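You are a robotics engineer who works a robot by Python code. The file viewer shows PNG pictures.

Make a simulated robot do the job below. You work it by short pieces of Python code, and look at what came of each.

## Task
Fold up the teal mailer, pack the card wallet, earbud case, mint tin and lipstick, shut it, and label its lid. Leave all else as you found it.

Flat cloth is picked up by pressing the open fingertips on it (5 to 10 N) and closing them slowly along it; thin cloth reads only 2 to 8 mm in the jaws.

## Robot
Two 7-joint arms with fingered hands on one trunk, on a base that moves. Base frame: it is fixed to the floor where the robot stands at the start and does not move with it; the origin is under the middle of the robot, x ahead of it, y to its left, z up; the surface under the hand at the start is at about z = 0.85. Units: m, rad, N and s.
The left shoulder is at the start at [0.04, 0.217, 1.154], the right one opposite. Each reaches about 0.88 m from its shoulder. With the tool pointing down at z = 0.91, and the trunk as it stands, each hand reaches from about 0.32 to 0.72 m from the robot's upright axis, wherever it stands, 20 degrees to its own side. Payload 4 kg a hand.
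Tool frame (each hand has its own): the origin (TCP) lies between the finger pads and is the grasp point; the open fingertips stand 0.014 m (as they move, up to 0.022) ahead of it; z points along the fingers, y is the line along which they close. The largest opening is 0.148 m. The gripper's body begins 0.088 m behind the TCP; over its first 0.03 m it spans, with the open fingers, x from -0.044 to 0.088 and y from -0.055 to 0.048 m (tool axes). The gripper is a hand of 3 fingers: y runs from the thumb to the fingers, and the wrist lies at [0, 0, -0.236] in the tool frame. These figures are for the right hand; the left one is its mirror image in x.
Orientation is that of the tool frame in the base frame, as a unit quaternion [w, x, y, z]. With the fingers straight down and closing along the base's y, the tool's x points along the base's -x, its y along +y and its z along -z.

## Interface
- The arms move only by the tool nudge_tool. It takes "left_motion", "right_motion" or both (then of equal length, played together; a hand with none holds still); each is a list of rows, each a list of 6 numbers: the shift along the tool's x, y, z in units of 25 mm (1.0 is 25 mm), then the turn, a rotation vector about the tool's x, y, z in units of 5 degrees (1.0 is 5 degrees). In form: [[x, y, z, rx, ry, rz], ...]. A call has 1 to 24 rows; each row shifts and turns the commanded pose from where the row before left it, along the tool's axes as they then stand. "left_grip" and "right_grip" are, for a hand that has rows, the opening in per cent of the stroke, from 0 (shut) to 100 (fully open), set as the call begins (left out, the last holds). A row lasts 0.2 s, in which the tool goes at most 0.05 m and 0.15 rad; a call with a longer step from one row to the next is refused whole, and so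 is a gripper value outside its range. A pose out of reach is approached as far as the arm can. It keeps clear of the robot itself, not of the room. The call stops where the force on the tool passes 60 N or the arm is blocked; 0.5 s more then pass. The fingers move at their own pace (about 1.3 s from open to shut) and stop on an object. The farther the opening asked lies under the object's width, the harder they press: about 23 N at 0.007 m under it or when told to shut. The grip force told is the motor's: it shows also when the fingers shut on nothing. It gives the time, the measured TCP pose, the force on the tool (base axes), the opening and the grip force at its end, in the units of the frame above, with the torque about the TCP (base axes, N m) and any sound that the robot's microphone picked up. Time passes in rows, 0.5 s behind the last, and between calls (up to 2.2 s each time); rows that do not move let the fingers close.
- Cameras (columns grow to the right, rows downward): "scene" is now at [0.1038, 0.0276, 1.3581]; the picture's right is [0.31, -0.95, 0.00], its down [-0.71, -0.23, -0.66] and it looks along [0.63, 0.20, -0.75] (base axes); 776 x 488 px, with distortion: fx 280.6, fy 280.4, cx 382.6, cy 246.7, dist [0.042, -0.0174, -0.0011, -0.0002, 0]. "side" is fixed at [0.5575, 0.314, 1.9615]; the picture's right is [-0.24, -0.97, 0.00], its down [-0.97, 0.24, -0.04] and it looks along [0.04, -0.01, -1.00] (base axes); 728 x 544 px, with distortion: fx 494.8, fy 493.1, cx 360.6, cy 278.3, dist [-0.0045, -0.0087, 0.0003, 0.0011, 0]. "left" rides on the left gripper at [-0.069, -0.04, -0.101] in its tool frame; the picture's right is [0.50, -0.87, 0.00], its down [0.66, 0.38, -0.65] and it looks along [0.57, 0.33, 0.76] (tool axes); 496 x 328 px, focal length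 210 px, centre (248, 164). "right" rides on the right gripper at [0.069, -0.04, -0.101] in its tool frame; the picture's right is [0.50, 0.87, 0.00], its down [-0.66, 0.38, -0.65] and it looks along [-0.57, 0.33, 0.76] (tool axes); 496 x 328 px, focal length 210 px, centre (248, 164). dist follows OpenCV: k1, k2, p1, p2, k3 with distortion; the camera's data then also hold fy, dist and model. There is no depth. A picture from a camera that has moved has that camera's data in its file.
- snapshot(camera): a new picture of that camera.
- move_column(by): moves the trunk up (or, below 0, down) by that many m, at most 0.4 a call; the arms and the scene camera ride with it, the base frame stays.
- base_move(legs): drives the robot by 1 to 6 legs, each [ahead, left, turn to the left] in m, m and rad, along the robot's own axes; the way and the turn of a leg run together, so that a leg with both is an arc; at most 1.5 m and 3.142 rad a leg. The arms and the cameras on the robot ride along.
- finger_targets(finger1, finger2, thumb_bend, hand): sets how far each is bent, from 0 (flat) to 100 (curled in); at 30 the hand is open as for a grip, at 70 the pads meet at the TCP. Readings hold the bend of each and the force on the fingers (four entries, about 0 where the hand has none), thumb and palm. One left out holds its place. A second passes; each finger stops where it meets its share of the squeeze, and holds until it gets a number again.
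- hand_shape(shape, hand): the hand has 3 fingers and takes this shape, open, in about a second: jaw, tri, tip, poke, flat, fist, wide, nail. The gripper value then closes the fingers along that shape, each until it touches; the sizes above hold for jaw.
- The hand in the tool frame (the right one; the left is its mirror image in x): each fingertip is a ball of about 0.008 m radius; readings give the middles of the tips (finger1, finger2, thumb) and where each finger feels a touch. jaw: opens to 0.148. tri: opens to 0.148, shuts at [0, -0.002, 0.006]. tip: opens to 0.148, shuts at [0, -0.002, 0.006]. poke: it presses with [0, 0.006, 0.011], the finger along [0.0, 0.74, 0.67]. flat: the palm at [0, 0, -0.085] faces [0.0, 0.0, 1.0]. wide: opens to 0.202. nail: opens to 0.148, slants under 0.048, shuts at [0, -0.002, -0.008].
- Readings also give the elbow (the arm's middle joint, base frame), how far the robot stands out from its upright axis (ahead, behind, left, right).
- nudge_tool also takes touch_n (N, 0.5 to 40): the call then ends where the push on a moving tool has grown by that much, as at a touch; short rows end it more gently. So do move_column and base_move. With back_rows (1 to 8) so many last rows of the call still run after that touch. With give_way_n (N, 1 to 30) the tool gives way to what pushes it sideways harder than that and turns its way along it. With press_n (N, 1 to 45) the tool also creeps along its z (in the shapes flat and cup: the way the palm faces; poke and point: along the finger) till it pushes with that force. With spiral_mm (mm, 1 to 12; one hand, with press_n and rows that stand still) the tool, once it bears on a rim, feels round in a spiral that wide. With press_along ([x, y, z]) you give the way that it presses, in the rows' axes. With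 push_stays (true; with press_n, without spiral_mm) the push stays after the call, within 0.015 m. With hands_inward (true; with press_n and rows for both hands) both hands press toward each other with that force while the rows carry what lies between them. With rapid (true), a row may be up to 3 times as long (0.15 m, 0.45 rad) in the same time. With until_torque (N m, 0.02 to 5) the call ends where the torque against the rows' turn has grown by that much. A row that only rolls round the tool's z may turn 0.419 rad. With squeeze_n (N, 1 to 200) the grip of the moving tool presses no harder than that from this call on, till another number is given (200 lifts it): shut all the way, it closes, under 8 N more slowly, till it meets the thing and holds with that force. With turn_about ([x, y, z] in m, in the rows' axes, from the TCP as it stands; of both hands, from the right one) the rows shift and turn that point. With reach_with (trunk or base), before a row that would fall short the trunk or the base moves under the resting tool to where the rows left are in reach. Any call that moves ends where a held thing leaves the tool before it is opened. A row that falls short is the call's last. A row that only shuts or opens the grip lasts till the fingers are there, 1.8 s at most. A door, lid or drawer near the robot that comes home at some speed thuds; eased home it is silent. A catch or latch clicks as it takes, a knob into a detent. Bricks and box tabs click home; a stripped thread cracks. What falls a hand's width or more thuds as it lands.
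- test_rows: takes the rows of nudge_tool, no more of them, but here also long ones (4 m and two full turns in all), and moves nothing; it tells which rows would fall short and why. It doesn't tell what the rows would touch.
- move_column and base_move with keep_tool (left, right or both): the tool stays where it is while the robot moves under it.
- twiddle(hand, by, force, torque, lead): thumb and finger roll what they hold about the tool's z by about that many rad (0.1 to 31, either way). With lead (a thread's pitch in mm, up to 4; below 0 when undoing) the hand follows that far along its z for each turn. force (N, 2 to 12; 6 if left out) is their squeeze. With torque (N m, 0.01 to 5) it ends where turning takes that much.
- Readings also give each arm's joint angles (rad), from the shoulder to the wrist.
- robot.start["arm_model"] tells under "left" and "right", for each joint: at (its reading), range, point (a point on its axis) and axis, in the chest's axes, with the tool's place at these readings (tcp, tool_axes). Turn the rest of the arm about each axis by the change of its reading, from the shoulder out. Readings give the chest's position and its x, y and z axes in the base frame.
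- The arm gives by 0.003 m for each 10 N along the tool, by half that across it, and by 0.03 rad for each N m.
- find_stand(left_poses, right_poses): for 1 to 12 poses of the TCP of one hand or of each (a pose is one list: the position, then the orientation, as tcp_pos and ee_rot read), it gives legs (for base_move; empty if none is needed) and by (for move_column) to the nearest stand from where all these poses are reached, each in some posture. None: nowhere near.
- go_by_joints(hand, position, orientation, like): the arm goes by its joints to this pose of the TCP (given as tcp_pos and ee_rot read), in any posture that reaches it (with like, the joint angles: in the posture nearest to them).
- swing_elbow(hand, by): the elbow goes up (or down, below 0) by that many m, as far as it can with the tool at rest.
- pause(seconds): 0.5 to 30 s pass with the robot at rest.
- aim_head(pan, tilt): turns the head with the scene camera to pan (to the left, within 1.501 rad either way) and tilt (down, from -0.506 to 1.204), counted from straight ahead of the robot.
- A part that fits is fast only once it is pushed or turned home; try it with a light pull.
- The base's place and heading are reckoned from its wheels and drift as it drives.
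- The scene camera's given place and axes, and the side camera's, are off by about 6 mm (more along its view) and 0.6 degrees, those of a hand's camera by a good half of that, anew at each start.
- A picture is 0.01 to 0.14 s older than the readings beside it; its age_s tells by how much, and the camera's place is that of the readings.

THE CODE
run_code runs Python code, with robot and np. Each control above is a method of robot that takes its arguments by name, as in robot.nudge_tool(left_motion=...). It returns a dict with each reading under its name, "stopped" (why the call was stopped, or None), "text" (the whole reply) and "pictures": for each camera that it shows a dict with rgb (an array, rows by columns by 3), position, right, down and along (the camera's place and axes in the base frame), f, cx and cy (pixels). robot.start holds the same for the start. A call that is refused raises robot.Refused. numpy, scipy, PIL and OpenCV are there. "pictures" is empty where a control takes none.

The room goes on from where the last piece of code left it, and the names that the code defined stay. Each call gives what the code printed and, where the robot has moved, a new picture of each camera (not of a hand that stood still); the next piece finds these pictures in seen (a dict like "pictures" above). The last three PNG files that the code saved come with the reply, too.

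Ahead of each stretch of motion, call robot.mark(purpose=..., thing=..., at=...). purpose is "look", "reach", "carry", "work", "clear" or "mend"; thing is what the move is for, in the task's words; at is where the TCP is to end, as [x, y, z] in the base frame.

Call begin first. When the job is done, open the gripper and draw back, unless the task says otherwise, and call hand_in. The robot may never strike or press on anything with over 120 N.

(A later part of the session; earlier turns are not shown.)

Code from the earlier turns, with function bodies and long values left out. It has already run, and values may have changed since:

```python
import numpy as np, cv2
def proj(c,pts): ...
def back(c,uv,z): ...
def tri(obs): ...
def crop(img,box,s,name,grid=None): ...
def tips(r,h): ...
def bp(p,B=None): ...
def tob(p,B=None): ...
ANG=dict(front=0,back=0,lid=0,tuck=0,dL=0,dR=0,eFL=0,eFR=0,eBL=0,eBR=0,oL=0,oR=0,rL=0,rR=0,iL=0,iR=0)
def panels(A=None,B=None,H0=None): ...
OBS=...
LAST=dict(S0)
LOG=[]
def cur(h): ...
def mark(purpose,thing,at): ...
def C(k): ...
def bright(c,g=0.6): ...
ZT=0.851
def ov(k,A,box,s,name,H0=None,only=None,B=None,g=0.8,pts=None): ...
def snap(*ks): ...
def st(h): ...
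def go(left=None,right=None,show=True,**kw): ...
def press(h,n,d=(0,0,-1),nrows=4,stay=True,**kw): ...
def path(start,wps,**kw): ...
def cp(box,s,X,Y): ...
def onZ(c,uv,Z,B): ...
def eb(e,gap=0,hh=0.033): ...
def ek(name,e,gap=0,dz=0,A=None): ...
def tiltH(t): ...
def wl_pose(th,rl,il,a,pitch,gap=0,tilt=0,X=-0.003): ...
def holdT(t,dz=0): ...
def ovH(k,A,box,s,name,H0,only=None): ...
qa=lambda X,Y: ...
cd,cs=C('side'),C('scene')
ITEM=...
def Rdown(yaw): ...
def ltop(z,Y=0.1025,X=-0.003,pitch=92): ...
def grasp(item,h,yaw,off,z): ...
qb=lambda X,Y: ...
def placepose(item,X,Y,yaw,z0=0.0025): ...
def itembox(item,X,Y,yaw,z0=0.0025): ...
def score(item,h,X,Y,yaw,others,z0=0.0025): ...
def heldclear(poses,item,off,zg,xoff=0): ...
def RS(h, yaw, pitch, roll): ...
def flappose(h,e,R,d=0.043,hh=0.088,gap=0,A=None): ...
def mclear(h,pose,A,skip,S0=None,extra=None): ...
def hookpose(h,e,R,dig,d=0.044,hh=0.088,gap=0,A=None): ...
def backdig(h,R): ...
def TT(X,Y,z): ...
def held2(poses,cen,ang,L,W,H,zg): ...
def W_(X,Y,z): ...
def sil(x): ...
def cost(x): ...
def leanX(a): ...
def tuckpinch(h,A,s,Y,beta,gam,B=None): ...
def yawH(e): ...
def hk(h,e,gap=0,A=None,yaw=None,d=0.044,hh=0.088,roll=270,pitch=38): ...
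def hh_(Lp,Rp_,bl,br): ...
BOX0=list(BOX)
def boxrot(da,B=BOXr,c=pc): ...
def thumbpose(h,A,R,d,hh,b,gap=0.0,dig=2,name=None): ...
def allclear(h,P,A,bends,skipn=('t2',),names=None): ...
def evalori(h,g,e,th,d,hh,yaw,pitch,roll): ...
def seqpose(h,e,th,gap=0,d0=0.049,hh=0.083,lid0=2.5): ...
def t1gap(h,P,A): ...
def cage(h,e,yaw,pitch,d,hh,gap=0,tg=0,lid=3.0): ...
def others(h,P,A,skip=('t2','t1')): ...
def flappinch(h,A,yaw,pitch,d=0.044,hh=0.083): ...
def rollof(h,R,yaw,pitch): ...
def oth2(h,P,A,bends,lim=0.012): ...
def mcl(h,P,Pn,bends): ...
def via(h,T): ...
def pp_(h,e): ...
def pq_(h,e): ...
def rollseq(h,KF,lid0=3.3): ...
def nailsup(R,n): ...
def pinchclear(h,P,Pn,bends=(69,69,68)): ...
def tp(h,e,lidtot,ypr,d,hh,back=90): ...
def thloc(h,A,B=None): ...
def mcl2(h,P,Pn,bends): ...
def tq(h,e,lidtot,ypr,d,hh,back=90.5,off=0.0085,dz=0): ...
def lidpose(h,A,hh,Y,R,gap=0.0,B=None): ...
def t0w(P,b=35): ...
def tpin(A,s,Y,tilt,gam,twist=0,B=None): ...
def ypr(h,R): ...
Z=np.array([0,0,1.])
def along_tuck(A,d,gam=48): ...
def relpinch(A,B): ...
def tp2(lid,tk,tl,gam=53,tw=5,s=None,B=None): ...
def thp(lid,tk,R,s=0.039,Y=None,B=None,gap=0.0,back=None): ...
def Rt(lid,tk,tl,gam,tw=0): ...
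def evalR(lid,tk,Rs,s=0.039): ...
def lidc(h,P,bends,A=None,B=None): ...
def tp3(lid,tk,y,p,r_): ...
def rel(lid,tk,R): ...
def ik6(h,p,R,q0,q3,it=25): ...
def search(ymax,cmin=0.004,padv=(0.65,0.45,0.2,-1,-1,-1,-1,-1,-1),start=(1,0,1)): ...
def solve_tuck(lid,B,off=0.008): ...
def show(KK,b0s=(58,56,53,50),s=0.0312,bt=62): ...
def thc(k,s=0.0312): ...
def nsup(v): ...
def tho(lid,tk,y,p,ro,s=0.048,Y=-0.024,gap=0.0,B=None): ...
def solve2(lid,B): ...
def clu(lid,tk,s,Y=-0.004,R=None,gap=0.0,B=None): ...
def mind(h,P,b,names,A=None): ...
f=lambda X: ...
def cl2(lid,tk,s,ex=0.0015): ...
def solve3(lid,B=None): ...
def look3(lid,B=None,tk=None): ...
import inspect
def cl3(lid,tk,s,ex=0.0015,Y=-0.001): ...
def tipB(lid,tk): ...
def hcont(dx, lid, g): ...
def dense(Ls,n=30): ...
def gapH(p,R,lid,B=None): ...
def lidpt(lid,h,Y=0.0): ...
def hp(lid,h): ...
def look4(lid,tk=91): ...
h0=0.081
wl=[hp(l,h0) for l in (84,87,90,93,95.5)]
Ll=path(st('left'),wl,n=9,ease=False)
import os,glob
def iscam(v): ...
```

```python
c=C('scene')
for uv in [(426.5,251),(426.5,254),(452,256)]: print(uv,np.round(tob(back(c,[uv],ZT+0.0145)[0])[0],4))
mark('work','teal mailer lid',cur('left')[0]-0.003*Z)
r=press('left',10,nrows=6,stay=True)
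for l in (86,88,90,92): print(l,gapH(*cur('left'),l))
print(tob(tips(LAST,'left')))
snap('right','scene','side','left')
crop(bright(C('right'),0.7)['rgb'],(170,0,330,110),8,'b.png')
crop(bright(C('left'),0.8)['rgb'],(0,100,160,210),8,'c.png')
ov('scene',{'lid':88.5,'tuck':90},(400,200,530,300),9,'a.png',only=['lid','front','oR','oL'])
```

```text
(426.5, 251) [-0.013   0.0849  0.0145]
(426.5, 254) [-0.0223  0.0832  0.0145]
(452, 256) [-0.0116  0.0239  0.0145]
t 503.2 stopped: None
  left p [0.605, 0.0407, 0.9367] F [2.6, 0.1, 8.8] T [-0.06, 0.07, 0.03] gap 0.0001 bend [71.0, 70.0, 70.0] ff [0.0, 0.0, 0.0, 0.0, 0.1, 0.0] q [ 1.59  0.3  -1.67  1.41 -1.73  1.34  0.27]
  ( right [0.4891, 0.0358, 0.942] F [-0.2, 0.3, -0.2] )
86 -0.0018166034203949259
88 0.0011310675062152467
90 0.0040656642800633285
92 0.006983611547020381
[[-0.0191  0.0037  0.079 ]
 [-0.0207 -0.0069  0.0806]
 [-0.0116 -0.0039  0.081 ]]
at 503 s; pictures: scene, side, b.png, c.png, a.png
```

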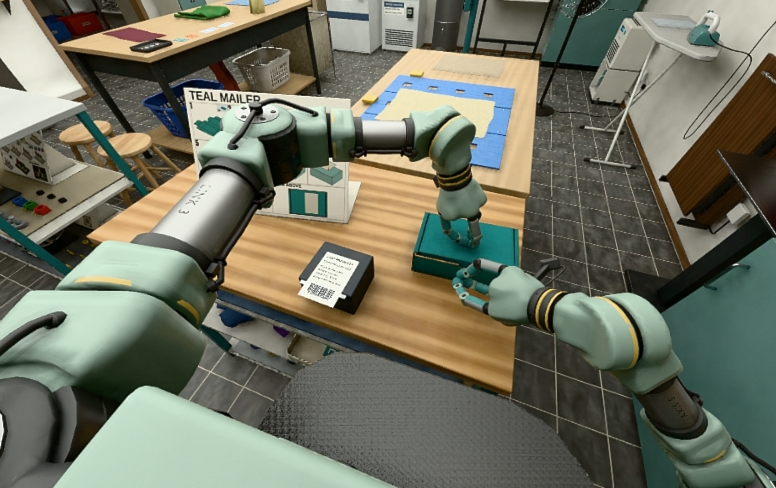

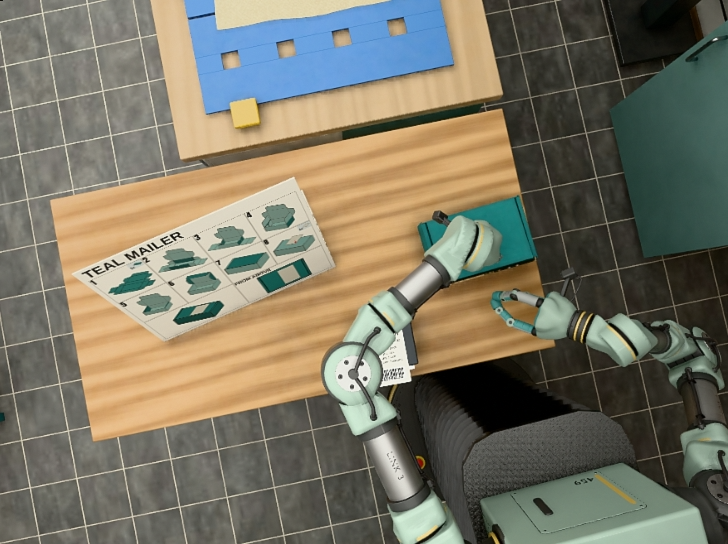

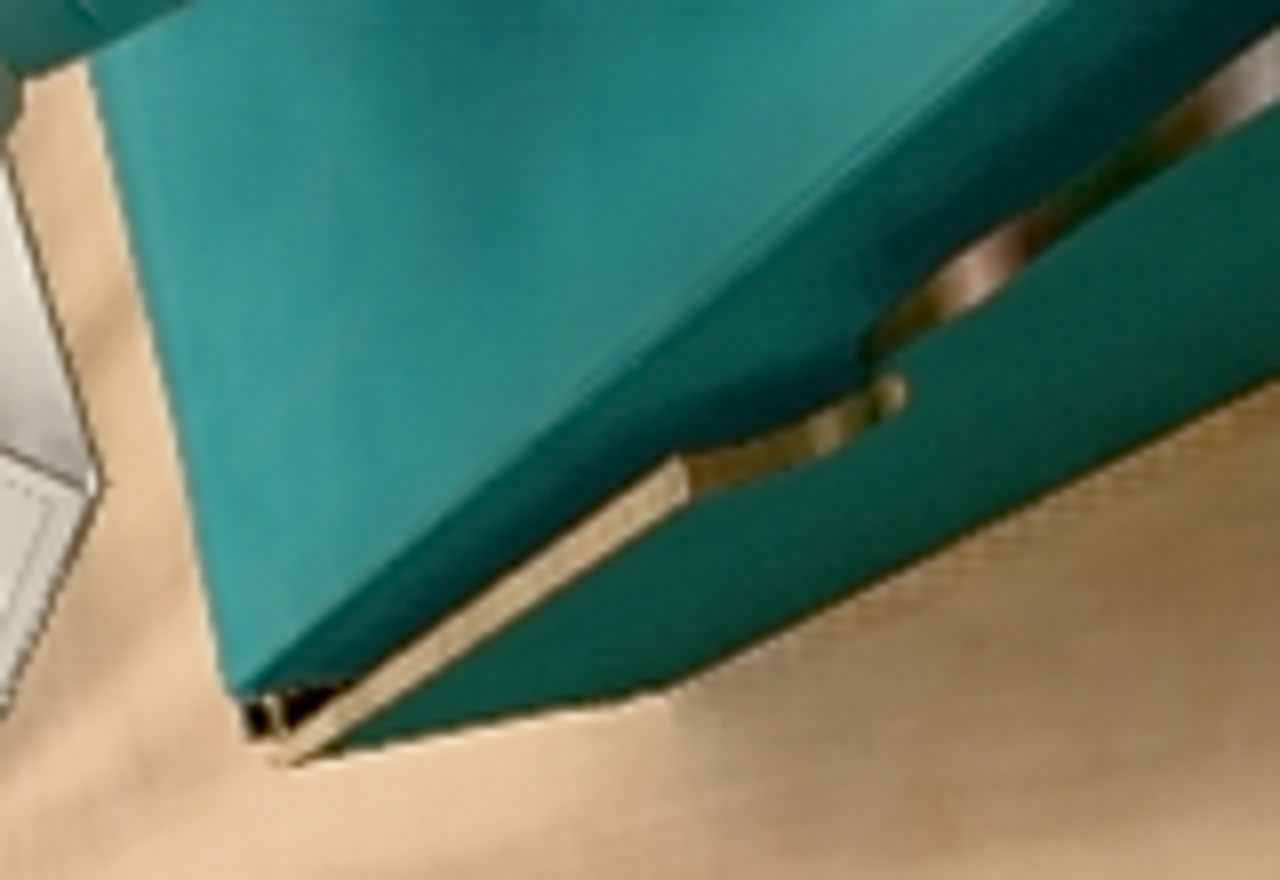

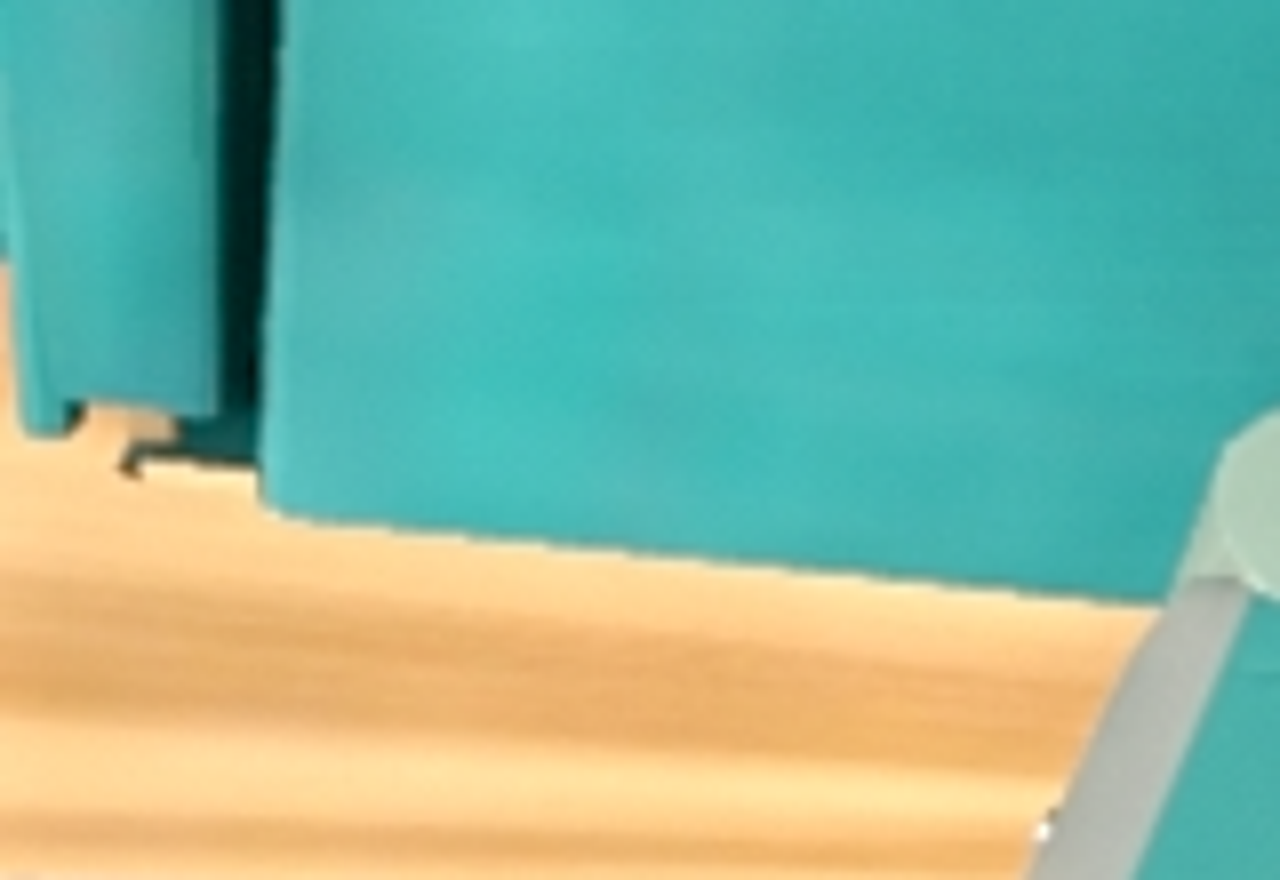

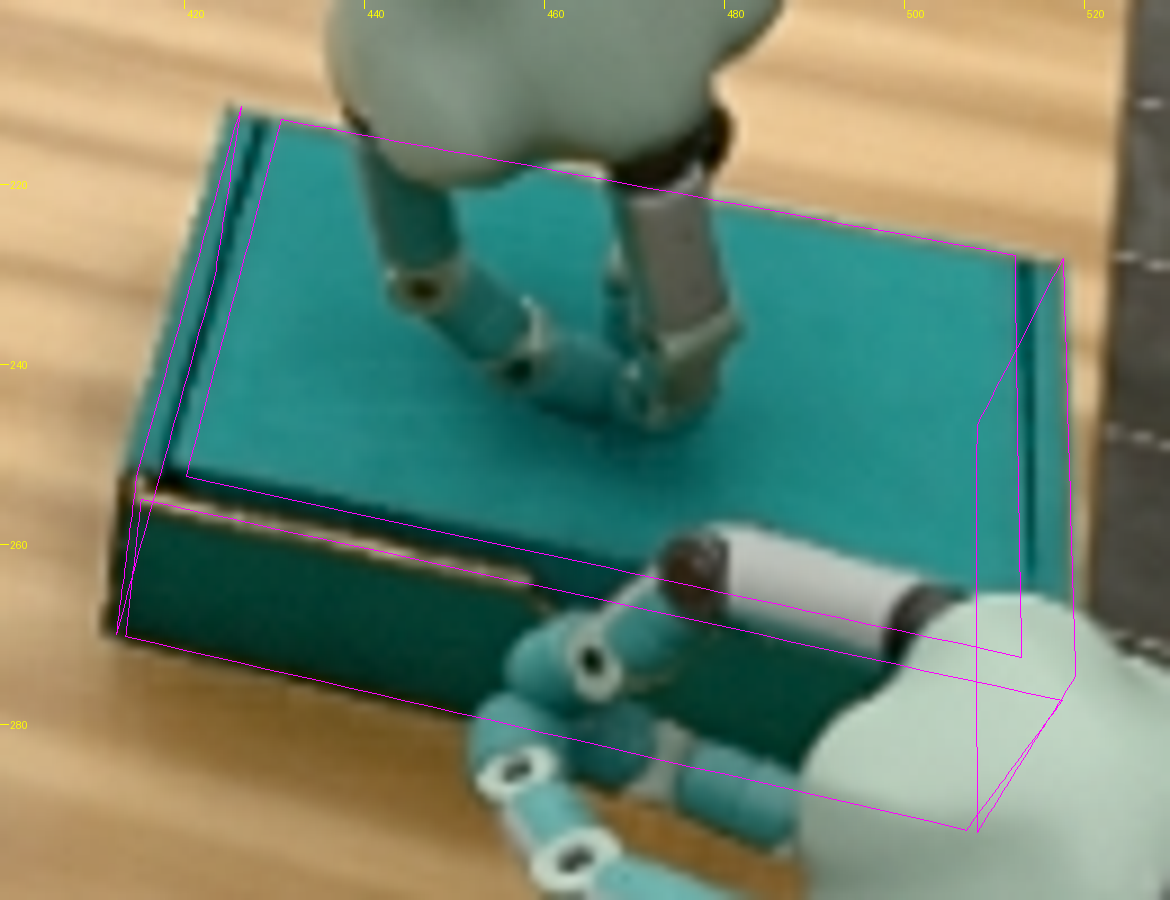

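```python
from PIL import Image
ims=[Image.open(f).convert('RGB') for f in ['d2.png','s.png','l.png','d.png','r.png']]
print([i.size for i in ims])
W=Image.new('RGB',(1800,1000))
for k,i in enumerate(ims):
    i2=i.copy(); i2.thumbnail((600,500)); W.paste(i2,((k%3)*600,(k//3)*500))
i2=Image.fromarray(cd['rgb']); i2.thumbnail((600,500)); W.paste(i2,(1200,500))
W.save('m.png')
import linecache
ks=[k for k in linecache.cache if k.startswith('code')]
print(len(ks),ks[:3],ks[-3:])
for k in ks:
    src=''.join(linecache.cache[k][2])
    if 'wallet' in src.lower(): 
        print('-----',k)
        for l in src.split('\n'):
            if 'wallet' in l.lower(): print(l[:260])
```

```text
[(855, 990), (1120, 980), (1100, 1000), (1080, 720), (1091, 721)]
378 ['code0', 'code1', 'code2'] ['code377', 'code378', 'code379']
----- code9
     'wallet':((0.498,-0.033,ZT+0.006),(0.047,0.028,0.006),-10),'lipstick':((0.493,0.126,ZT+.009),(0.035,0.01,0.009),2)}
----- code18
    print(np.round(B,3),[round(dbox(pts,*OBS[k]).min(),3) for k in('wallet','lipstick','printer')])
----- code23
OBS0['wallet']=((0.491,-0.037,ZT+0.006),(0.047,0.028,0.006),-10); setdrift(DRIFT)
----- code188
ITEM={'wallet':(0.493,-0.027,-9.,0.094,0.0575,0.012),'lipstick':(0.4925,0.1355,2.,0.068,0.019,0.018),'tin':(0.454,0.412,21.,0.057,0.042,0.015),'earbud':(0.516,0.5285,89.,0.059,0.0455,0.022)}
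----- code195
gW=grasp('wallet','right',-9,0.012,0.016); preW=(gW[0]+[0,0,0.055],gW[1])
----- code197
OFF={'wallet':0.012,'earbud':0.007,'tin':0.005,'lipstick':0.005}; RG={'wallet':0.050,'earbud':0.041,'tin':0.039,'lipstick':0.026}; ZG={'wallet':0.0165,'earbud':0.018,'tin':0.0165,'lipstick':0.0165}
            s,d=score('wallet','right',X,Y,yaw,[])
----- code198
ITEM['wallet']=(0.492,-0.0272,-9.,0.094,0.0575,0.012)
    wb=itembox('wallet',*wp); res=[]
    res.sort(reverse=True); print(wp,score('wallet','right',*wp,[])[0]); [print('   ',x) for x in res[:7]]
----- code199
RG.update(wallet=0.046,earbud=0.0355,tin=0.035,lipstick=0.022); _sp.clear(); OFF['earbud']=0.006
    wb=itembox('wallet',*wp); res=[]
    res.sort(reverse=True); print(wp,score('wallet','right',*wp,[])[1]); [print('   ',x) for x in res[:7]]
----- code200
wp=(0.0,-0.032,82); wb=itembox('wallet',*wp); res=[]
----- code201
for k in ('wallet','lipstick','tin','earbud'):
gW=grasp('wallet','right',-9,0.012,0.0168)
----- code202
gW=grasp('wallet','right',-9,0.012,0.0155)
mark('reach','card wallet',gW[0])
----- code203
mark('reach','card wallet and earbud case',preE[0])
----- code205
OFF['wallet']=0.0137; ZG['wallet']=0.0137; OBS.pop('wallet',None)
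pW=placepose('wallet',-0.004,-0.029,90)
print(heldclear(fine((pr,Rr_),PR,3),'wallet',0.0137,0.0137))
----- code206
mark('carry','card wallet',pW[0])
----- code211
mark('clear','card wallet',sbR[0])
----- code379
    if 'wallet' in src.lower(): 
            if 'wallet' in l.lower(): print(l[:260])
at 503 s; pictures: m.png
```

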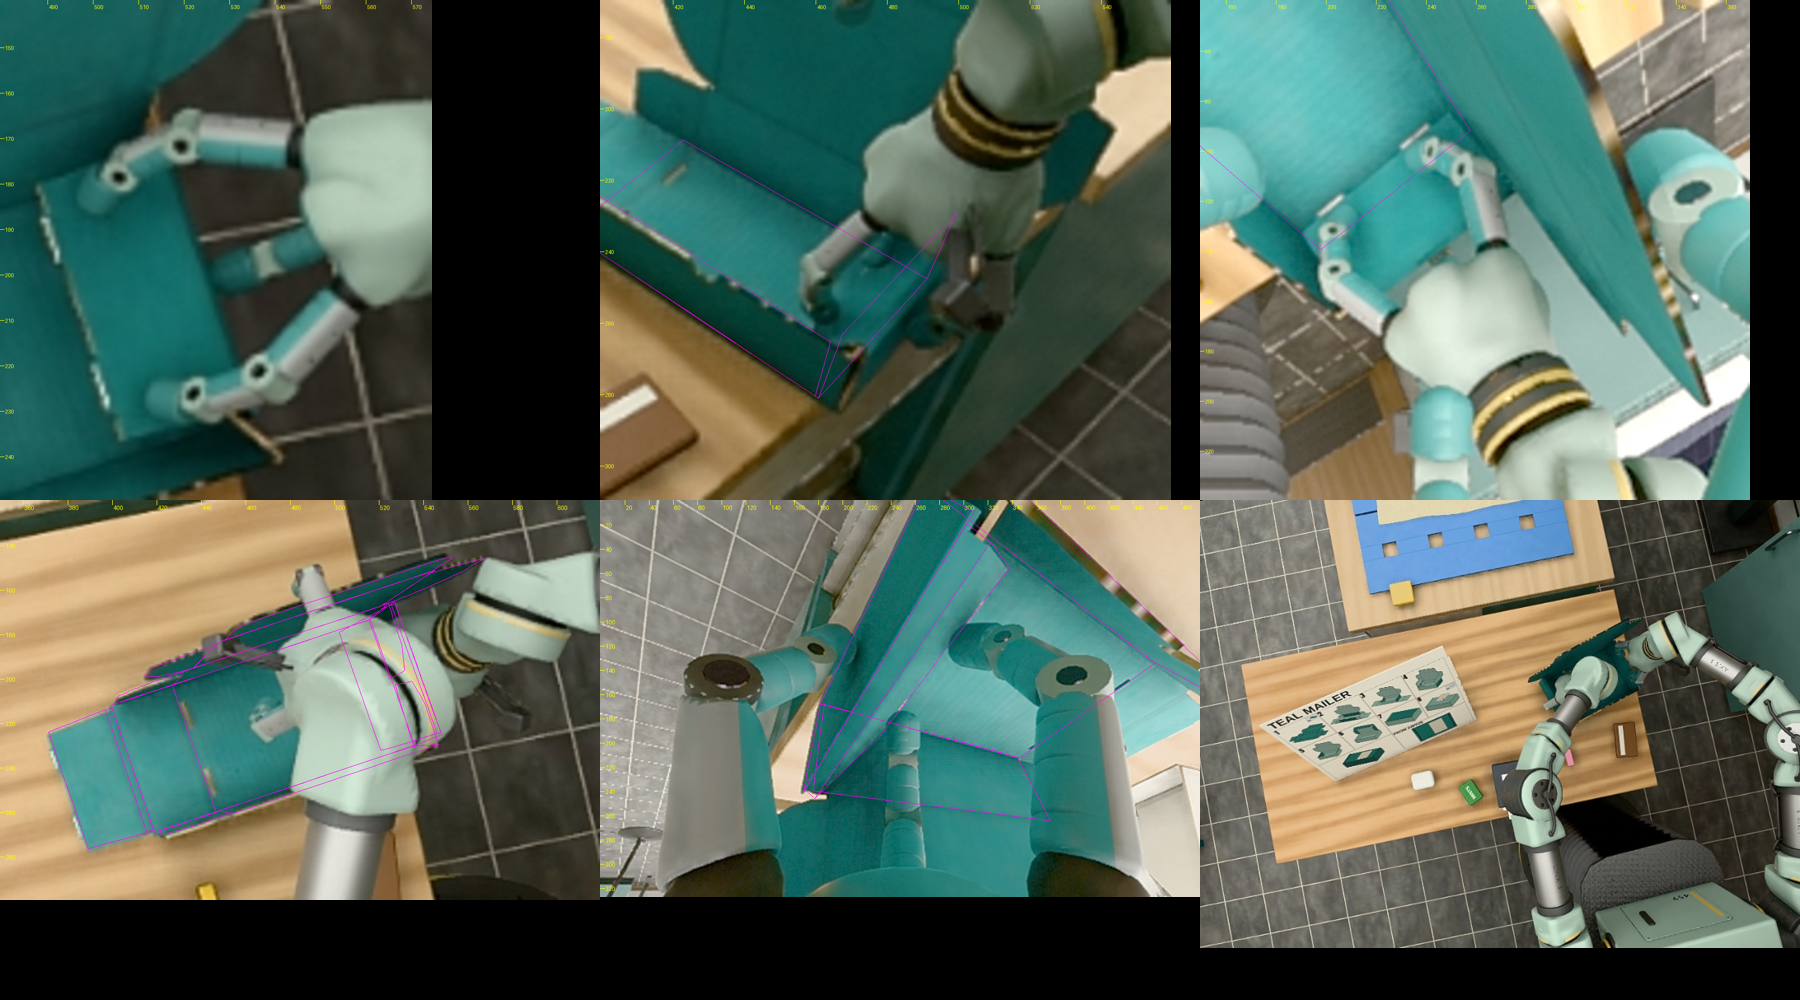

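```python
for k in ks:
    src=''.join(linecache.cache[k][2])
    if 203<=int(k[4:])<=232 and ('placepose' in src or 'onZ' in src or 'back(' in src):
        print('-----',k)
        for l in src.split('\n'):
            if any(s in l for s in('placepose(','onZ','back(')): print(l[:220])
c=dict(C('right')); c['position']=c['position']+(np.array(LOG[213]['right_tcp_pos'])-np.array(LAST['right_tcp_pos']))
print(tob(c['position']))
for z in (0.0025,0.0145):
    for uv in [(425,32),(450,18),(475,4)]: print(z,uv,np.round(tob(back(c,[uv],ZT+z)[0])[0],4))
```

```text
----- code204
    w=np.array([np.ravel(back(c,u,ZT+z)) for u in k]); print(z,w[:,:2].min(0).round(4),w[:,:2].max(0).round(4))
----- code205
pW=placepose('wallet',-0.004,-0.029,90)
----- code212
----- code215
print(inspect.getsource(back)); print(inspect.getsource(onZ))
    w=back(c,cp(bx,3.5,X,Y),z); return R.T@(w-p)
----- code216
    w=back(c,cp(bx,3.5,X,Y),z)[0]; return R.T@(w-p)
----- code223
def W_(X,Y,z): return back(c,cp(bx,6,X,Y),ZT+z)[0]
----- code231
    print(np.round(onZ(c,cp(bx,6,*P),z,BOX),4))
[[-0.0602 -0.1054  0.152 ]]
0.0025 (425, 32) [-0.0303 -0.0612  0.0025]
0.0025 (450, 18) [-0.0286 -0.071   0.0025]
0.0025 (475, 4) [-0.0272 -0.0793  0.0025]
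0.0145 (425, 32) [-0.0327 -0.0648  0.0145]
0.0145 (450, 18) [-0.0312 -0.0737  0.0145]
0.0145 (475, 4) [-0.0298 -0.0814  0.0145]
at 503 s; pictures: none, as the robot has not moved
```

```python
cl=C('left'); print(tob(cl['position']), tob(C('right')['position']))
crop(bright(cl,0.9)['rgb'],(270,0,430,200),6,'a.png',grid=10)
crop(bright(cl,0.9)['rgb'],(0,0,120,190),6,'b.png',grid=10)
crop(bright(C('right'),0.9)['rgb'],(175,0,255,105),11,'c.png',grid=10)
```

```text
[[0.0498 0.0782 0.1594]] [[-0.1179 -0.104   0.1573]]
at 503 s; pictures: a.png, b.png, c.png
```

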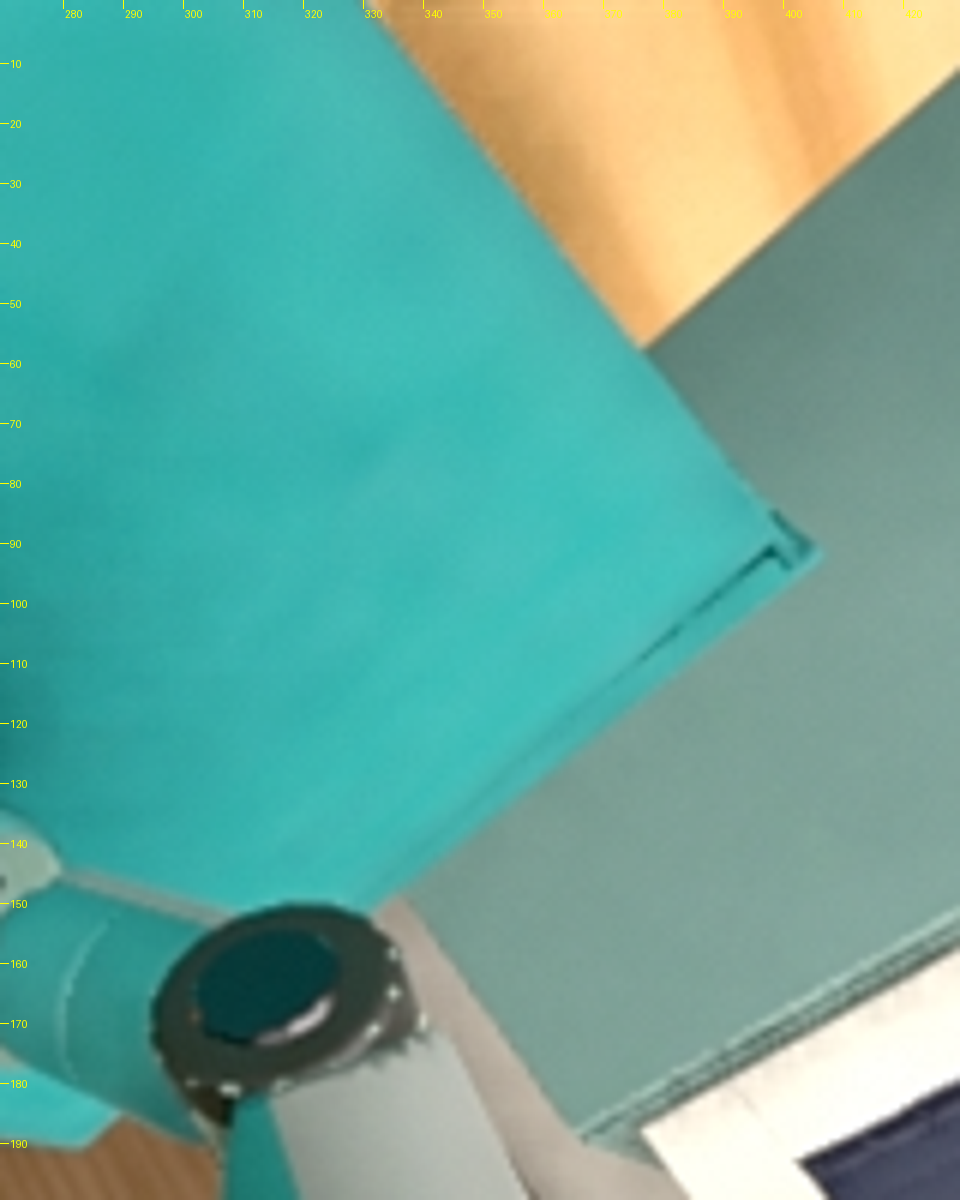

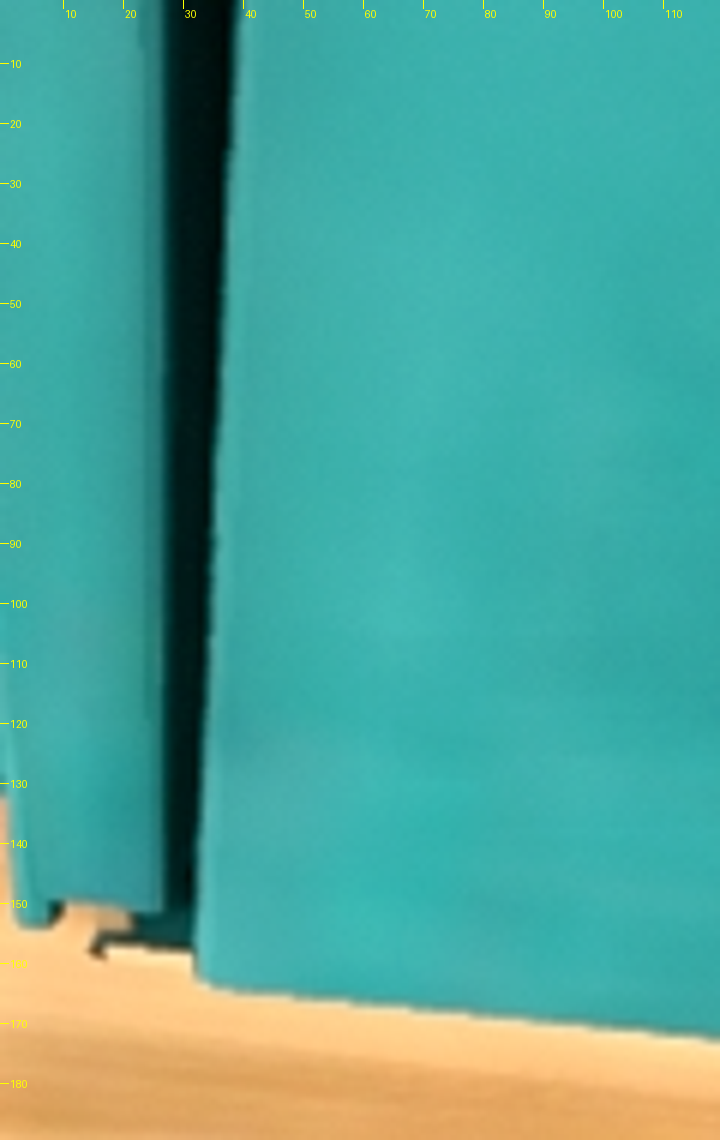

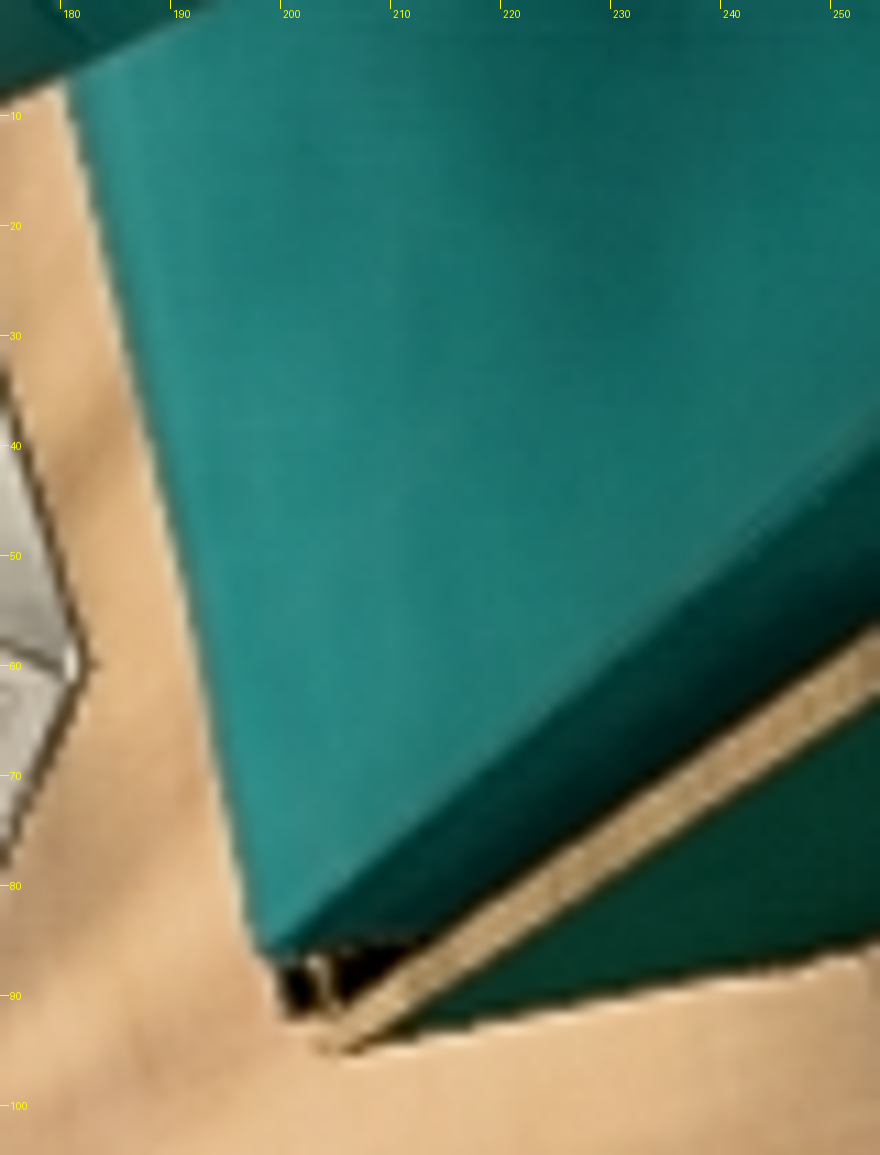

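```python
cl=C('left'); cr=C('right')
wall=[(406,92.3),(370,120.3),(335,148.5)]
for uv in wall: print('wall',np.round(tob(back(cl,[uv],ZT+0.0678)[0])[0],4))
for uv in [(398.0,90.0),(386,100),(375,109.3),(358,124),(345,135.5)]:
    print('lid',[np.round(tob(back(cl,[uv],ZT+z)[0])[0][:2],4) for z in (0.067,0.070,0.073)])
print('left gap')
for v,(a,b) in [(0,(26.6,39.3)),(50,(26.8,36.3)),(100,(26.7,34)),(150,(26.6,31.8))]:
    print(np.round(tob(back(cl,[(a,v)],ZT+0.0675)[0])[0],4),[np.round(tob(back(cl,[(b,v)],ZT+z)[0])[0][:2],4) for z in (0.067,0.070,0.073)])
print('corner FL lid', np.round(tob(tri([(cl,(32.5,163.2)),(cr,(198,85.3))]))[0],4) if True else 0)
```

```text
wall [ 0.0641 -0.0996  0.0678]
wall [ 0.035  -0.0984  0.0678]
wall [-0.0002 -0.0983  0.0678]
lid [array([ 0.0614, -0.0907]), array([ 0.061 , -0.0853]), array([ 0.0607, -0.0798])]
lid [array([ 0.0522, -0.0908]), array([ 0.0521, -0.0853]), array([ 0.052 , -0.0798])]
lid [array([ 0.0431, -0.0911]), array([ 0.0433, -0.0856]), array([ 0.0435, -0.0801])]
lid [array([ 0.0275, -0.0919]), array([ 0.0283, -0.0864]), array([ 0.029 , -0.0809])]
lid [array([ 0.0142, -0.093 ]), array([ 0.0154, -0.0874]), array([ 0.0165, -0.0818])]
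left gap
[0.0073 0.0964 0.0675] [array([0.0088, 0.0938]), array([0.0101, 0.0933]), array([0.0114, 0.0927])]
[-0.0091  0.0963  0.0675] [array([-0.0081,  0.0941]), array([-0.0063,  0.0936]), array([-0.0044,  0.0931])]
[-0.031   0.0963  0.0675] [array([-0.0306,  0.0944]), array([-0.028 ,  0.0939]), array([-0.0253,  0.0933])]
[-0.0619  0.0964  0.0675] [array([-0.062 ,  0.0947]), array([-0.0583,  0.0942]), array([-0.0547,  0.0936])]
Traceback (most recent call last):
  File "code382", line 9, in <module>
    print('corner FL lid', np.round(tob(tri([(cl,(32.5,163.2)),(cr,(198,85.3))]))[0],4) if True else 0)
                                    ~~~^^^^^^^^^^^^^^^^^^^^^^^^^^^^^^^^^^^^^^^^^^
  File "code9", line 10, in tob
    def tob(p,B=None): return (np.atleast_2d(p)-boxH(B)[:3,3])@boxH(B)[:3,:3]
                               ~~~~~~~~~~~~~^^^
ValueError: setting an array element with a sequence. The requested array has an inhomogeneous shape after 1 dimensions. The detected shape was (2,) + inhomogeneous part.
at 503 s; pictures: none, as the robot has not moved
```

```python
print(BOX0); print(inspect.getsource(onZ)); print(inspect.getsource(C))
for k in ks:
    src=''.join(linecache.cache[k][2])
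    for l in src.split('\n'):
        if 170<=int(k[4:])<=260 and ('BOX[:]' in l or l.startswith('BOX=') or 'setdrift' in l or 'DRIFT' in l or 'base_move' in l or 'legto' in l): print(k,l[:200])
c=C('side'); bx=(400,150,560,290)
for nm,P,z in(('w',(402,450),.0145),('w',(472,580),.0145),('w',(618,337),.0145),('w',(690,465),.0145),('e',(480,395),.03),('e',(482,515),.03),('e',(645,395),.03),('e',(645,515),.03),('t',(208,510),.016),('t',(258,608),.016),('t',(348,445),.016),('t',(396,542),.016)):
    print(nm,np.round(onZ(c,cp(bx,6,*P),z,BOX0),4))
```

```text
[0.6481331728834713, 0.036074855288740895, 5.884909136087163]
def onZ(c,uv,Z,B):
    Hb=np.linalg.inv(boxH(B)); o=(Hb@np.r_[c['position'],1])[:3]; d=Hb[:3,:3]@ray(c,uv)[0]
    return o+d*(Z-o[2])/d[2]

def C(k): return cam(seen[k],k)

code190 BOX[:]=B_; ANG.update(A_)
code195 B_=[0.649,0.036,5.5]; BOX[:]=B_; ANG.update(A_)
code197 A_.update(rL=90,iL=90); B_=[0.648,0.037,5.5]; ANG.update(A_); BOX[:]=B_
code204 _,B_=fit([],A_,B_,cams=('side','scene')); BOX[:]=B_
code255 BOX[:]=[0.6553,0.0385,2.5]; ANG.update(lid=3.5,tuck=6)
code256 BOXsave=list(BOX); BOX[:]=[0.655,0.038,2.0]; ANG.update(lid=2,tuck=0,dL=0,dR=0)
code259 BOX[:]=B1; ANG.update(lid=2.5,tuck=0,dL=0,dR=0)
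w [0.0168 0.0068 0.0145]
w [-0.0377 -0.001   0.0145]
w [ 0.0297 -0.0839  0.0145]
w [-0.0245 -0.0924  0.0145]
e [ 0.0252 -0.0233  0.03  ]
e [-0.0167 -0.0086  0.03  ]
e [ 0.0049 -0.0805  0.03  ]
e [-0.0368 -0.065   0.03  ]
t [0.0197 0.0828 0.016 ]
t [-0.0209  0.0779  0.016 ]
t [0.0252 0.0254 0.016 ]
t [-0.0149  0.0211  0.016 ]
at 503 s; pictures: none, as the robot has not moved
```

```python
for i,r_ in enumerate(LOG):
    if 215<r_['t']<305:
        print(i,r_['t'],'L',r_['left_tcp_pos'],r_['left_contact_force'],r_['left_finger_gap'],'R',r_['right_tcp_pos'],r_['right_contact_force'],r_['right_finger_gap'],(r_['stopped'] or '')[:30])
for uv in [(331,0),(376,58),(396.5,84)]: print('hinge',np.round(tob(back(cl,[uv],ZT+0.067)[0])[0],4))
for uv in [(398.5,84.3),(406,91.5)]: print('wall end',np.round(tob(back(cl,[uv],ZT+0.067)[0])[0],4))
```

```text
89 215.8 L [0.6929, 0.0209, 1.0851] [-0.5, -0.3, -0.2] 0.0956 R [0.6851, -0.0864, 0.9161] [0.0, 0.8, 4.7] 0.0352 
90 217.4 L [0.6929, 0.0208, 1.0852] [-0.7, -1.6, 0.3] 0.0956 R [0.6829, -0.0824, 0.9065] [-0.3, 0.3, 1.6] 0.0562 stopped in row 6 (right hand):
91 220.3 L [0.6928, 0.021, 1.0852] [-0.3, 0.2, -0.3] 0.0956 R [0.6836, -0.0933, 0.8903] [-0.4, 0.6, 0.2] 0.0517 
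92 225.5 L [0.6946, 0.0207, 1.0836] [0.2, -0.5, -0.4] 0.0956 R [0.684, -0.0935, 0.8903] [1.1, 0.5, 0.4] 0.052 
93 226.6 L [0.6945, 0.0205, 1.0837] [0.9, -1.0, 0.3] 0.0956 R [0.6837, -0.0946, 0.8919] [-0.2, -0.9, 1.9] 0.0366 
94 227.1 L [0.6945, 0.0205, 1.0837] [0.5, -0.1, -0.1] 0.0956 R [0.6837, -0.0946, 0.8918] [0.1, -1.2, 2.4] 0.036 
95 227.3 L [0.6945, 0.0205, 1.0837] [0.7, 0.4, -0.4] 0.0956 R [0.6837, -0.0946, 0.8918] [0.2, -1.3, 3.0] 0.036 
96 228.7 L [0.6945, 0.0205, 1.0838] [0.5, 0.4, 0.1] 0.0956 R [0.6836, -0.0944, 0.8916] [0.5, -0.6, 1.9] 0.0306 
97 229.7 L [0.6942, 0.0208, 1.0838] [0.0, 0.5, 0.2] 0.0956 R [0.6824, -0.0944, 0.8912] [-0.1, -1.7, 2.2] 0.0145 
98 230.7 L [0.6944, 0.0207, 1.0838] [0.2, -0.1, 0.2] 0.0956 R [0.6832, -0.0937, 0.89] [-0.2, 0.0, 0.2] 0.0063 
99 232.0 L [0.6946, 0.0207, 1.0836] [0.1, 0.3, 0.3] 0.0956 R [0.6928, -0.0724, 0.8905] [-0.2, 0.7, -1.2] 0.0063 
100 233.3 L [0.6928, 0.0201, 1.0842] [0.1, -0.3, 0.5] 0.0956 R [0.6929, -0.0732, 0.8873] [-0.8, -0.1, 13.3] 0.0063 
101 236.0 L [0.6298, 0.1491, 1.1432] [0.3, 0.2, -0.4] 0.0956 R [0.6929, -0.073, 0.8873] [-1.5, -1.8, 14.0] 0.0063 
102 238.0 L [0.631, 0.1496, 1.1421] [0.6, 1.0, -0.2] 0.0956 R [0.6909, -0.0704, 0.8835] [-0.2, -2.6, 11.2] 0.0063 
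103 240.4 L [0.6303, 0.1495, 1.1412] [-0.1, 1.0, -0.2] 0.0956 R [0.6918, -0.0717, 0.8777] [-0.4, -0.1, -0.3] 0.0292 
104 242.7 L [0.6303, 0.1494, 1.1411] [0.9, 0.8, -0.1] 0.0956 R [0.6881, -0.0917, 0.936] [0.0, 1.1, 0.0] 0.0477 
105 244.8 L [0.6299, 0.1493, 1.1425] [-1.2, 0.3, -0.2] 0.0956 R [0.6899, -0.0892, 0.9342] [-2.3, -1.2, 18.4] 0.048 
106 246.2 L [0.6313, 0.1506, 1.1417] [0.0, 0.8, 0.2] 0.0956 R [0.6657, -0.0992, 0.9695] [0.0, 0.0, -1.1] 0.0475 
107 255.9 L [0.6283, 0.159, 1.1412] [-0.1, 0.1, -1.0] 0.0956 R [0.6648, -0.089, 0.9683] [0.4, 0.3, -0.5] 0.0475 
108 260.4 L [0.7212, 0.2227, 0.8827] [-0.4, 0.4, -0.3] 0.0067 R [0.6909, -0.0761, 0.9365] [-0.2, 0.8, 0.0] 0.0475 
109 262.1 L [0.7182, 0.2247, 0.8842] [0.3, 0.6, 1.1] 0.0067 R [0.691, -0.0734, 0.9321] [-1.1, 0.6, 22.7] 0.0489 
110 265.3 L [0.6633, 0.1261, 0.8877] [-1.0, 0.2, -0.3] 0.0058 R [0.6907, -0.0738, 0.9337] [-1.1, -0.4, 22.1] 0.0478 
111 266.8 L [0.6801, 0.1143, 0.8869] [1.0, 1.0, -0.3] 0.0065 R [0.6908, -0.0737, 0.934] [-0.4, 0.2, 22.5] 0.0468 
112 272.3 L [0.5187, 0.1738, 0.8893] [0.1, 1.1, 0.1] 0.0064 R [0.6908, -0.0736, 0.9338] [-0.6, -0.1, 23.2] 0.0471 
113 276.8 L [0.6095, 0.0933, 0.8881] [0.9, 0.1, 0.1] 0.0057 R [0.691, -0.0738, 0.9338] [-0.4, 0.1, 22.4] 0.0477 
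114 278.7 L [0.6013, 0.1949, 0.9065] [0.5, -0.1, 0.6] 0.005 R [0.691, -0.0735, 0.9338] [-0.6, -0.2, 21.8] 0.0477 
115 282.8 L [0.5946, 0.2961, 0.9131] [0.5, 0.1, -0.6] 0.0463 R [0.699, -0.0958, 0.9266] [1.4, -2.4, 12.1] 0.047 
116 284.9 L [0.6032, 0.2551, 0.9128] [0.1, 0.6, 0.1] 0.0463 R [0.6996, -0.101, 0.9242] [-0.5, -3.5, 11.3] 0.0474 
117 288.8 L [0.6193, 0.2002, 0.9456] [-1.2, 0.9, 0.7] 0.0471 R [0.6916, -0.0744, 0.9324] [-1.5, -1.5, 23.2] 0.048 
118 292.8 L [0.6394, 0.1245, 0.9248] [-0.8, 0.5, 2.8] 0.0477 R [0.69, -0.0737, 0.9316] [-2.2, 0.1, 24.3] 0.0477 
119 294.9 L [0.6404, 0.1217, 0.8907] [-1.3, 1.5, 3.5] 0.0466 R [0.69, -0.0735, 0.9317] [-0.8, 0.5, 23.9] 0.047 
120 297.9 L [0.6356, 0.133, 0.89] [0.3, -0.4, 0.6] 0.0196 R [0.6296, -0.0696, 0.9715] [-0.1, -0.1, 0.1] 0.0478 
121 300.1 L [0.6363, 0.1308, 0.8744] [1.0, -1.0, 4.9] 0.0389 R [0.6298, -0.0695, 0.9714] [-0.4, 0.1, -0.9] 0.0478 
122 302.0 L [0.635, 0.1354, 0.8762] [-0.6, -0.8, 0.1] 0.017 R [0.63, -0.0694, 0.9714] [-0.1, 0.0, 0.3] 0.0478 
123 304.6 L [0.6345, 0.1511, 0.9393] [-0.5, -0.2, 0.2] 0.0468 R [0.4938, -0.0164, 0.9191] [0.6, 0.1, 0.0] 0.0983 
hinge [0.0634 0.0062 0.067 ]
hinge [ 0.063 -0.045  0.067]
hinge [ 0.0629 -0.0828  0.067 ]
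wall end [ 0.0636 -0.0849  0.067 ]
wall end [ 0.0645 -0.1002  0.067 ]
at 503 s; pictures: none, as the robot has not moved
```

```python
for i,r_ in enumerate(LOG):
    if 304<r_['t']<372:
        print(i,r_['t'],'L',r_['left_tcp_pos'],r_['left_contact_force'][2],r_['left_finger_gap'],'R',r_['right_tcp_pos'],r_['right_contact_force'][2],r_['right_finger_gap'],(r_['stopped'] or '')[:30])
```

```text
123 304.6 L [0.6345, 0.1511, 0.9393] 0.2 0.0468 R [0.4938, -0.0164, 0.9191] 0.0 0.0983 
124 305.2 L [0.6352, 0.1564, 0.9366] 0.0 0.0468 R [0.4938, -0.0163, 0.9191] -0.2 0.0983 
125 307.2 L [0.6326, 0.1524, 0.93] 16.5 0.0466 R [0.4936, -0.0168, 0.92] 0.2 0.0983 
126 309.0 L [0.6203, 0.1633, 0.9658] 1.0 0.0466 R [0.4952, -0.0155, 0.8667] -0.1 0.0983 
127 312.9 L [0.5112, 0.5258, 0.9295] 0.0 0.0856 R [0.4937, -0.0141, 0.8645] 0.3 0.0719 
128 317.3 L [0.4934, 0.53, 0.8684] -0.6 0.0934 R [0.6329, 0.0044, 0.8744] -0.3 0.072 
129 318.6 L [0.4936, 0.5299, 0.8681] -0.2 0.0934 R [0.6328, 0.0029, 0.8689] 0.5 0.0719 stopped in row 4 (right hand):
130 322.3 L [0.4935, 0.5295, 0.8685] -0.1 0.046 R [0.7095, -0.1733, 1.0097] 0.5 0.0906 
131 327.9 L [0.6411, -0.0037, 0.8921] -0.8 0.0459 R [0.7099, -0.175, 1.0093] 0.0 0.0906 
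132 329.4 L [0.6408, -0.0033, 0.8833] 0.4 0.046 R [0.7103, -0.175, 1.0089] 0.2 0.0906 stopped in row 4 (left hand): 
133 331.9 L [0.6177, 0.0278, 0.985] 0.1 0.069 R [0.7101, -0.1751, 1.0092] -0.6 0.0906 
134 335.7 L [0.4399, 0.4311, 0.9228] -0.1 0.069 R [0.7098, -0.1737, 1.0093] -0.3 0.0906 
135 337.2 L [0.4399, 0.4336, 0.8677] 0.4 0.096 R [0.7098, -0.1735, 1.0094] 1.0 0.0906 
136 338.5 L [0.4396, 0.4329, 0.8687] 3.4 0.0638 R [0.7096, -0.1739, 1.0095] -0.3 0.0906 
137 340.0 L [0.4397, 0.4329, 0.8683] 0.2 0.0548 R [0.7097, -0.1737, 1.0094] 0.3 0.0906 
138 341.2 L [0.4397, 0.433, 0.868] 0.4 0.0471 R [0.7098, -0.1737, 1.0094] -0.2 0.0906 
139 342.3 L [0.4397, 0.4328, 0.8694] 3.0 0.0425 R [0.7096, -0.174, 1.0095] -0.1 0.0906 
140 347.1 L [0.6255, 0.0784, 0.8887] -0.5 0.0421 R [0.711, -0.175, 1.0092] -0.2 0.0906 
141 349.2 L [0.6267, 0.0777, 0.873] 0.3 0.0423 R [0.7112, -0.1749, 1.0089] 0.3 0.0906 stopped in row 7 (left hand): 
142 350.5 L [0.6254, 0.0775, 0.8738] 1.8 0.0602 R [0.711, -0.1749, 1.0093] 0.6 0.0906 
143 355.1 L [0.4942, 0.1453, 0.9195] -0.3 0.0623 R [0.7109, -0.1749, 1.0092] -0.4 0.0906 
144 356.5 L [0.4917, 0.1424, 0.8671] 0.0 0.0604 R [0.7109, -0.1748, 1.0093] 0.1 0.0906 
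145 358.4 L [0.4916, 0.1424, 0.8671] 0.9 0.0253 R [0.711, -0.1748, 1.0092] -0.4 0.0906 
146 363.0 L [0.6394, 0.0769, 0.893] 0.3 0.0235 R [0.711, -0.1749, 1.0094] -0.2 0.0906 
147 364.6 L [0.6392, 0.0779, 0.8849] 0.0 0.0238 R [0.7112, -0.1747, 1.0089] 0.4 0.0906 stopped in row 4 (left hand): 
148 367.0 L [0.6328, 0.0847, 0.9553] 0.0 0.0467 R [0.711, -0.1748, 1.0092] 0.1 0.0906 
149 370.9 L [0.693, 0.1632, 1.0065] 0.7 0.0613 R [0.7227, 0.0171, 1.0827] -0.2 0.0606
at 503 s; pictures: none, as the robot has not moved
```

```python
c=dict(C('right')); c['position']=c['position']+(np.array(LOG[213]['right_tcp_pos'])-np.array(LAST['right_tcp_pos']))
A5={'lid':60.3,'tuck':108}
def pp_(n,x,y,w=0.0,A=A5):
    M=panels(A)[n][0]; return (M@np.array([x,y,w,1]))[:3]
for nm,q in [('tuck crease R out',pp_('tuck',0.002,-0.092,-0.00125)),('tuck crease R in',pp_('tuck',0.002,-0.092,0.00125)),('tuck .044 out',pp_('tuck',0.044,-0.092,-0.00125)),('tuck .044 in',pp_('tuck',0.044,-0.092,0.00125)),
             ('tuck crease R out+',pp_('tuck',0.002,0.092,-0.00125)),('tuck .044 out+',pp_('tuck',0.044,0.092,-0.00125))]:
    print(nm,np.round(tob(q)[0],4),np.round(proj(c,[q])[0],1))
for a in (87,89,91,94,98):
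    A6={**A5,'dR':a}
    print(a,[ (np.round(proj(c,[pp_('dR',d,h,w,A6)])[0]).tolist()) for d,h in((0.035,0.1145),(0.048,0.109),(0.056,0.099)) for w in(-0.00125,0.00125)], np.round(tob(pp_('dR',0.056,0.099,0,A6))[0],4))
for nm,q in dict(wallbot1=[-0.06,-0.0988,0.003],wallbot2=[-0.03,-0.0988,0.003],walltop1=[-0.066,-0.0988,0.0675],walltop2=[-0.05,-0.0988,0.0675],wcorner=[-0.0245,-0.0924,0.0135]).items(): print(nm,np.round(proj(c,[bp(q)])[0],1))
```

```text
tuck crease R out [-0.0518 -0.092   0.1284] [346.   25.5]
tuck crease R in [-0.0493 -0.092   0.1279] [345.4   0.8]
tuck .044 out [-0.0596 -0.092   0.0871] [463.1  80.2]
tuck .044 in [-0.0571 -0.092   0.0867] [463.2  68.1]
tuck crease R out+ [-0.0518  0.092   0.1284] [142.8 141.8]
tuck .044 out+ [-0.0596  0.092   0.0871] [191.8 140.9]
87 [[509.0, 10.0], [488.0, 19.0], [527.0, 24.0], [508.0, 31.0], [537.0, 4.0], [519.0, 11.0]] [-0.0463 -0.0984  0.0643]
89 [[498.0, 15.0], [478.0, 23.0], [514.0, 29.0], [496.0, 35.0], [523.0, 9.0], [506.0, 16.0]] [-0.0464 -0.0965  0.0642]
91 [[488.0, 19.0], [468.0, 26.0], [501.0, 33.0], [484.0, 38.0], [510.0, 14.0], [494.0, 20.0]] [-0.0464 -0.0945  0.0642]
94 [[473.0, 24.0], [455.0, 31.0], [484.0, 38.0], [468.0, 43.0], [491.0, 21.0], [477.0, 26.0]] [-0.0463 -0.0916  0.0643]
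98 [[455.0, 30.0], [438.0, 36.0], [463.0, 44.0], [449.0, 48.0], [469.0, 28.0], [456.0, 32.0]] [-0.0461 -0.0877  0.0647]
wallbot1 [549.9  64. ]
wallbot2 [551.5 -20.6]
walltop1 [528.3  94.5]
walltop2 [528.6  22.4]
wcorner [518.9 -30.2]
at 503 s; pictures: none, as the robot has not moved
```

```python
mark('work','teal mailer lid',cur('left')[0]-0.005*Z)
r=press('left',18,nrows=6,stay=True)
print(tob(tips(LAST,'left')))
snap('right','scene','side','left')
crop(bright(C('left'),0.9)['rgb'],(270,0,430,200),5,'a.png',grid=10)
crop(bright(C('right'),0.7)['rgb'],(170,0,330,110),7,'b.png')
```

```text
t 504.7 stopped: None
  left p [0.6049, 0.0407, 0.9362] F [-1.1, 0.4, 17.9] T [-0.07, 0.11, -0.01] gap 0.0001 bend [71.0, 70.0, 70.0] ff [0.0, 0.0, 0.0, 0.0, 0.0, 0.0] q [ 1.58  0.3  -1.67  1.4  -1.72  1.34  0.26]
  ( right [0.4903, 0.0367, 0.9425] F [0.1, -1.1, 0.0] )
[[-0.0193  0.0037  0.0784]
 [-0.0208 -0.0069  0.0801]
 [-0.0117 -0.0039  0.0805]]
at 505 s; pictures: scene, side, a.png, b.png
```

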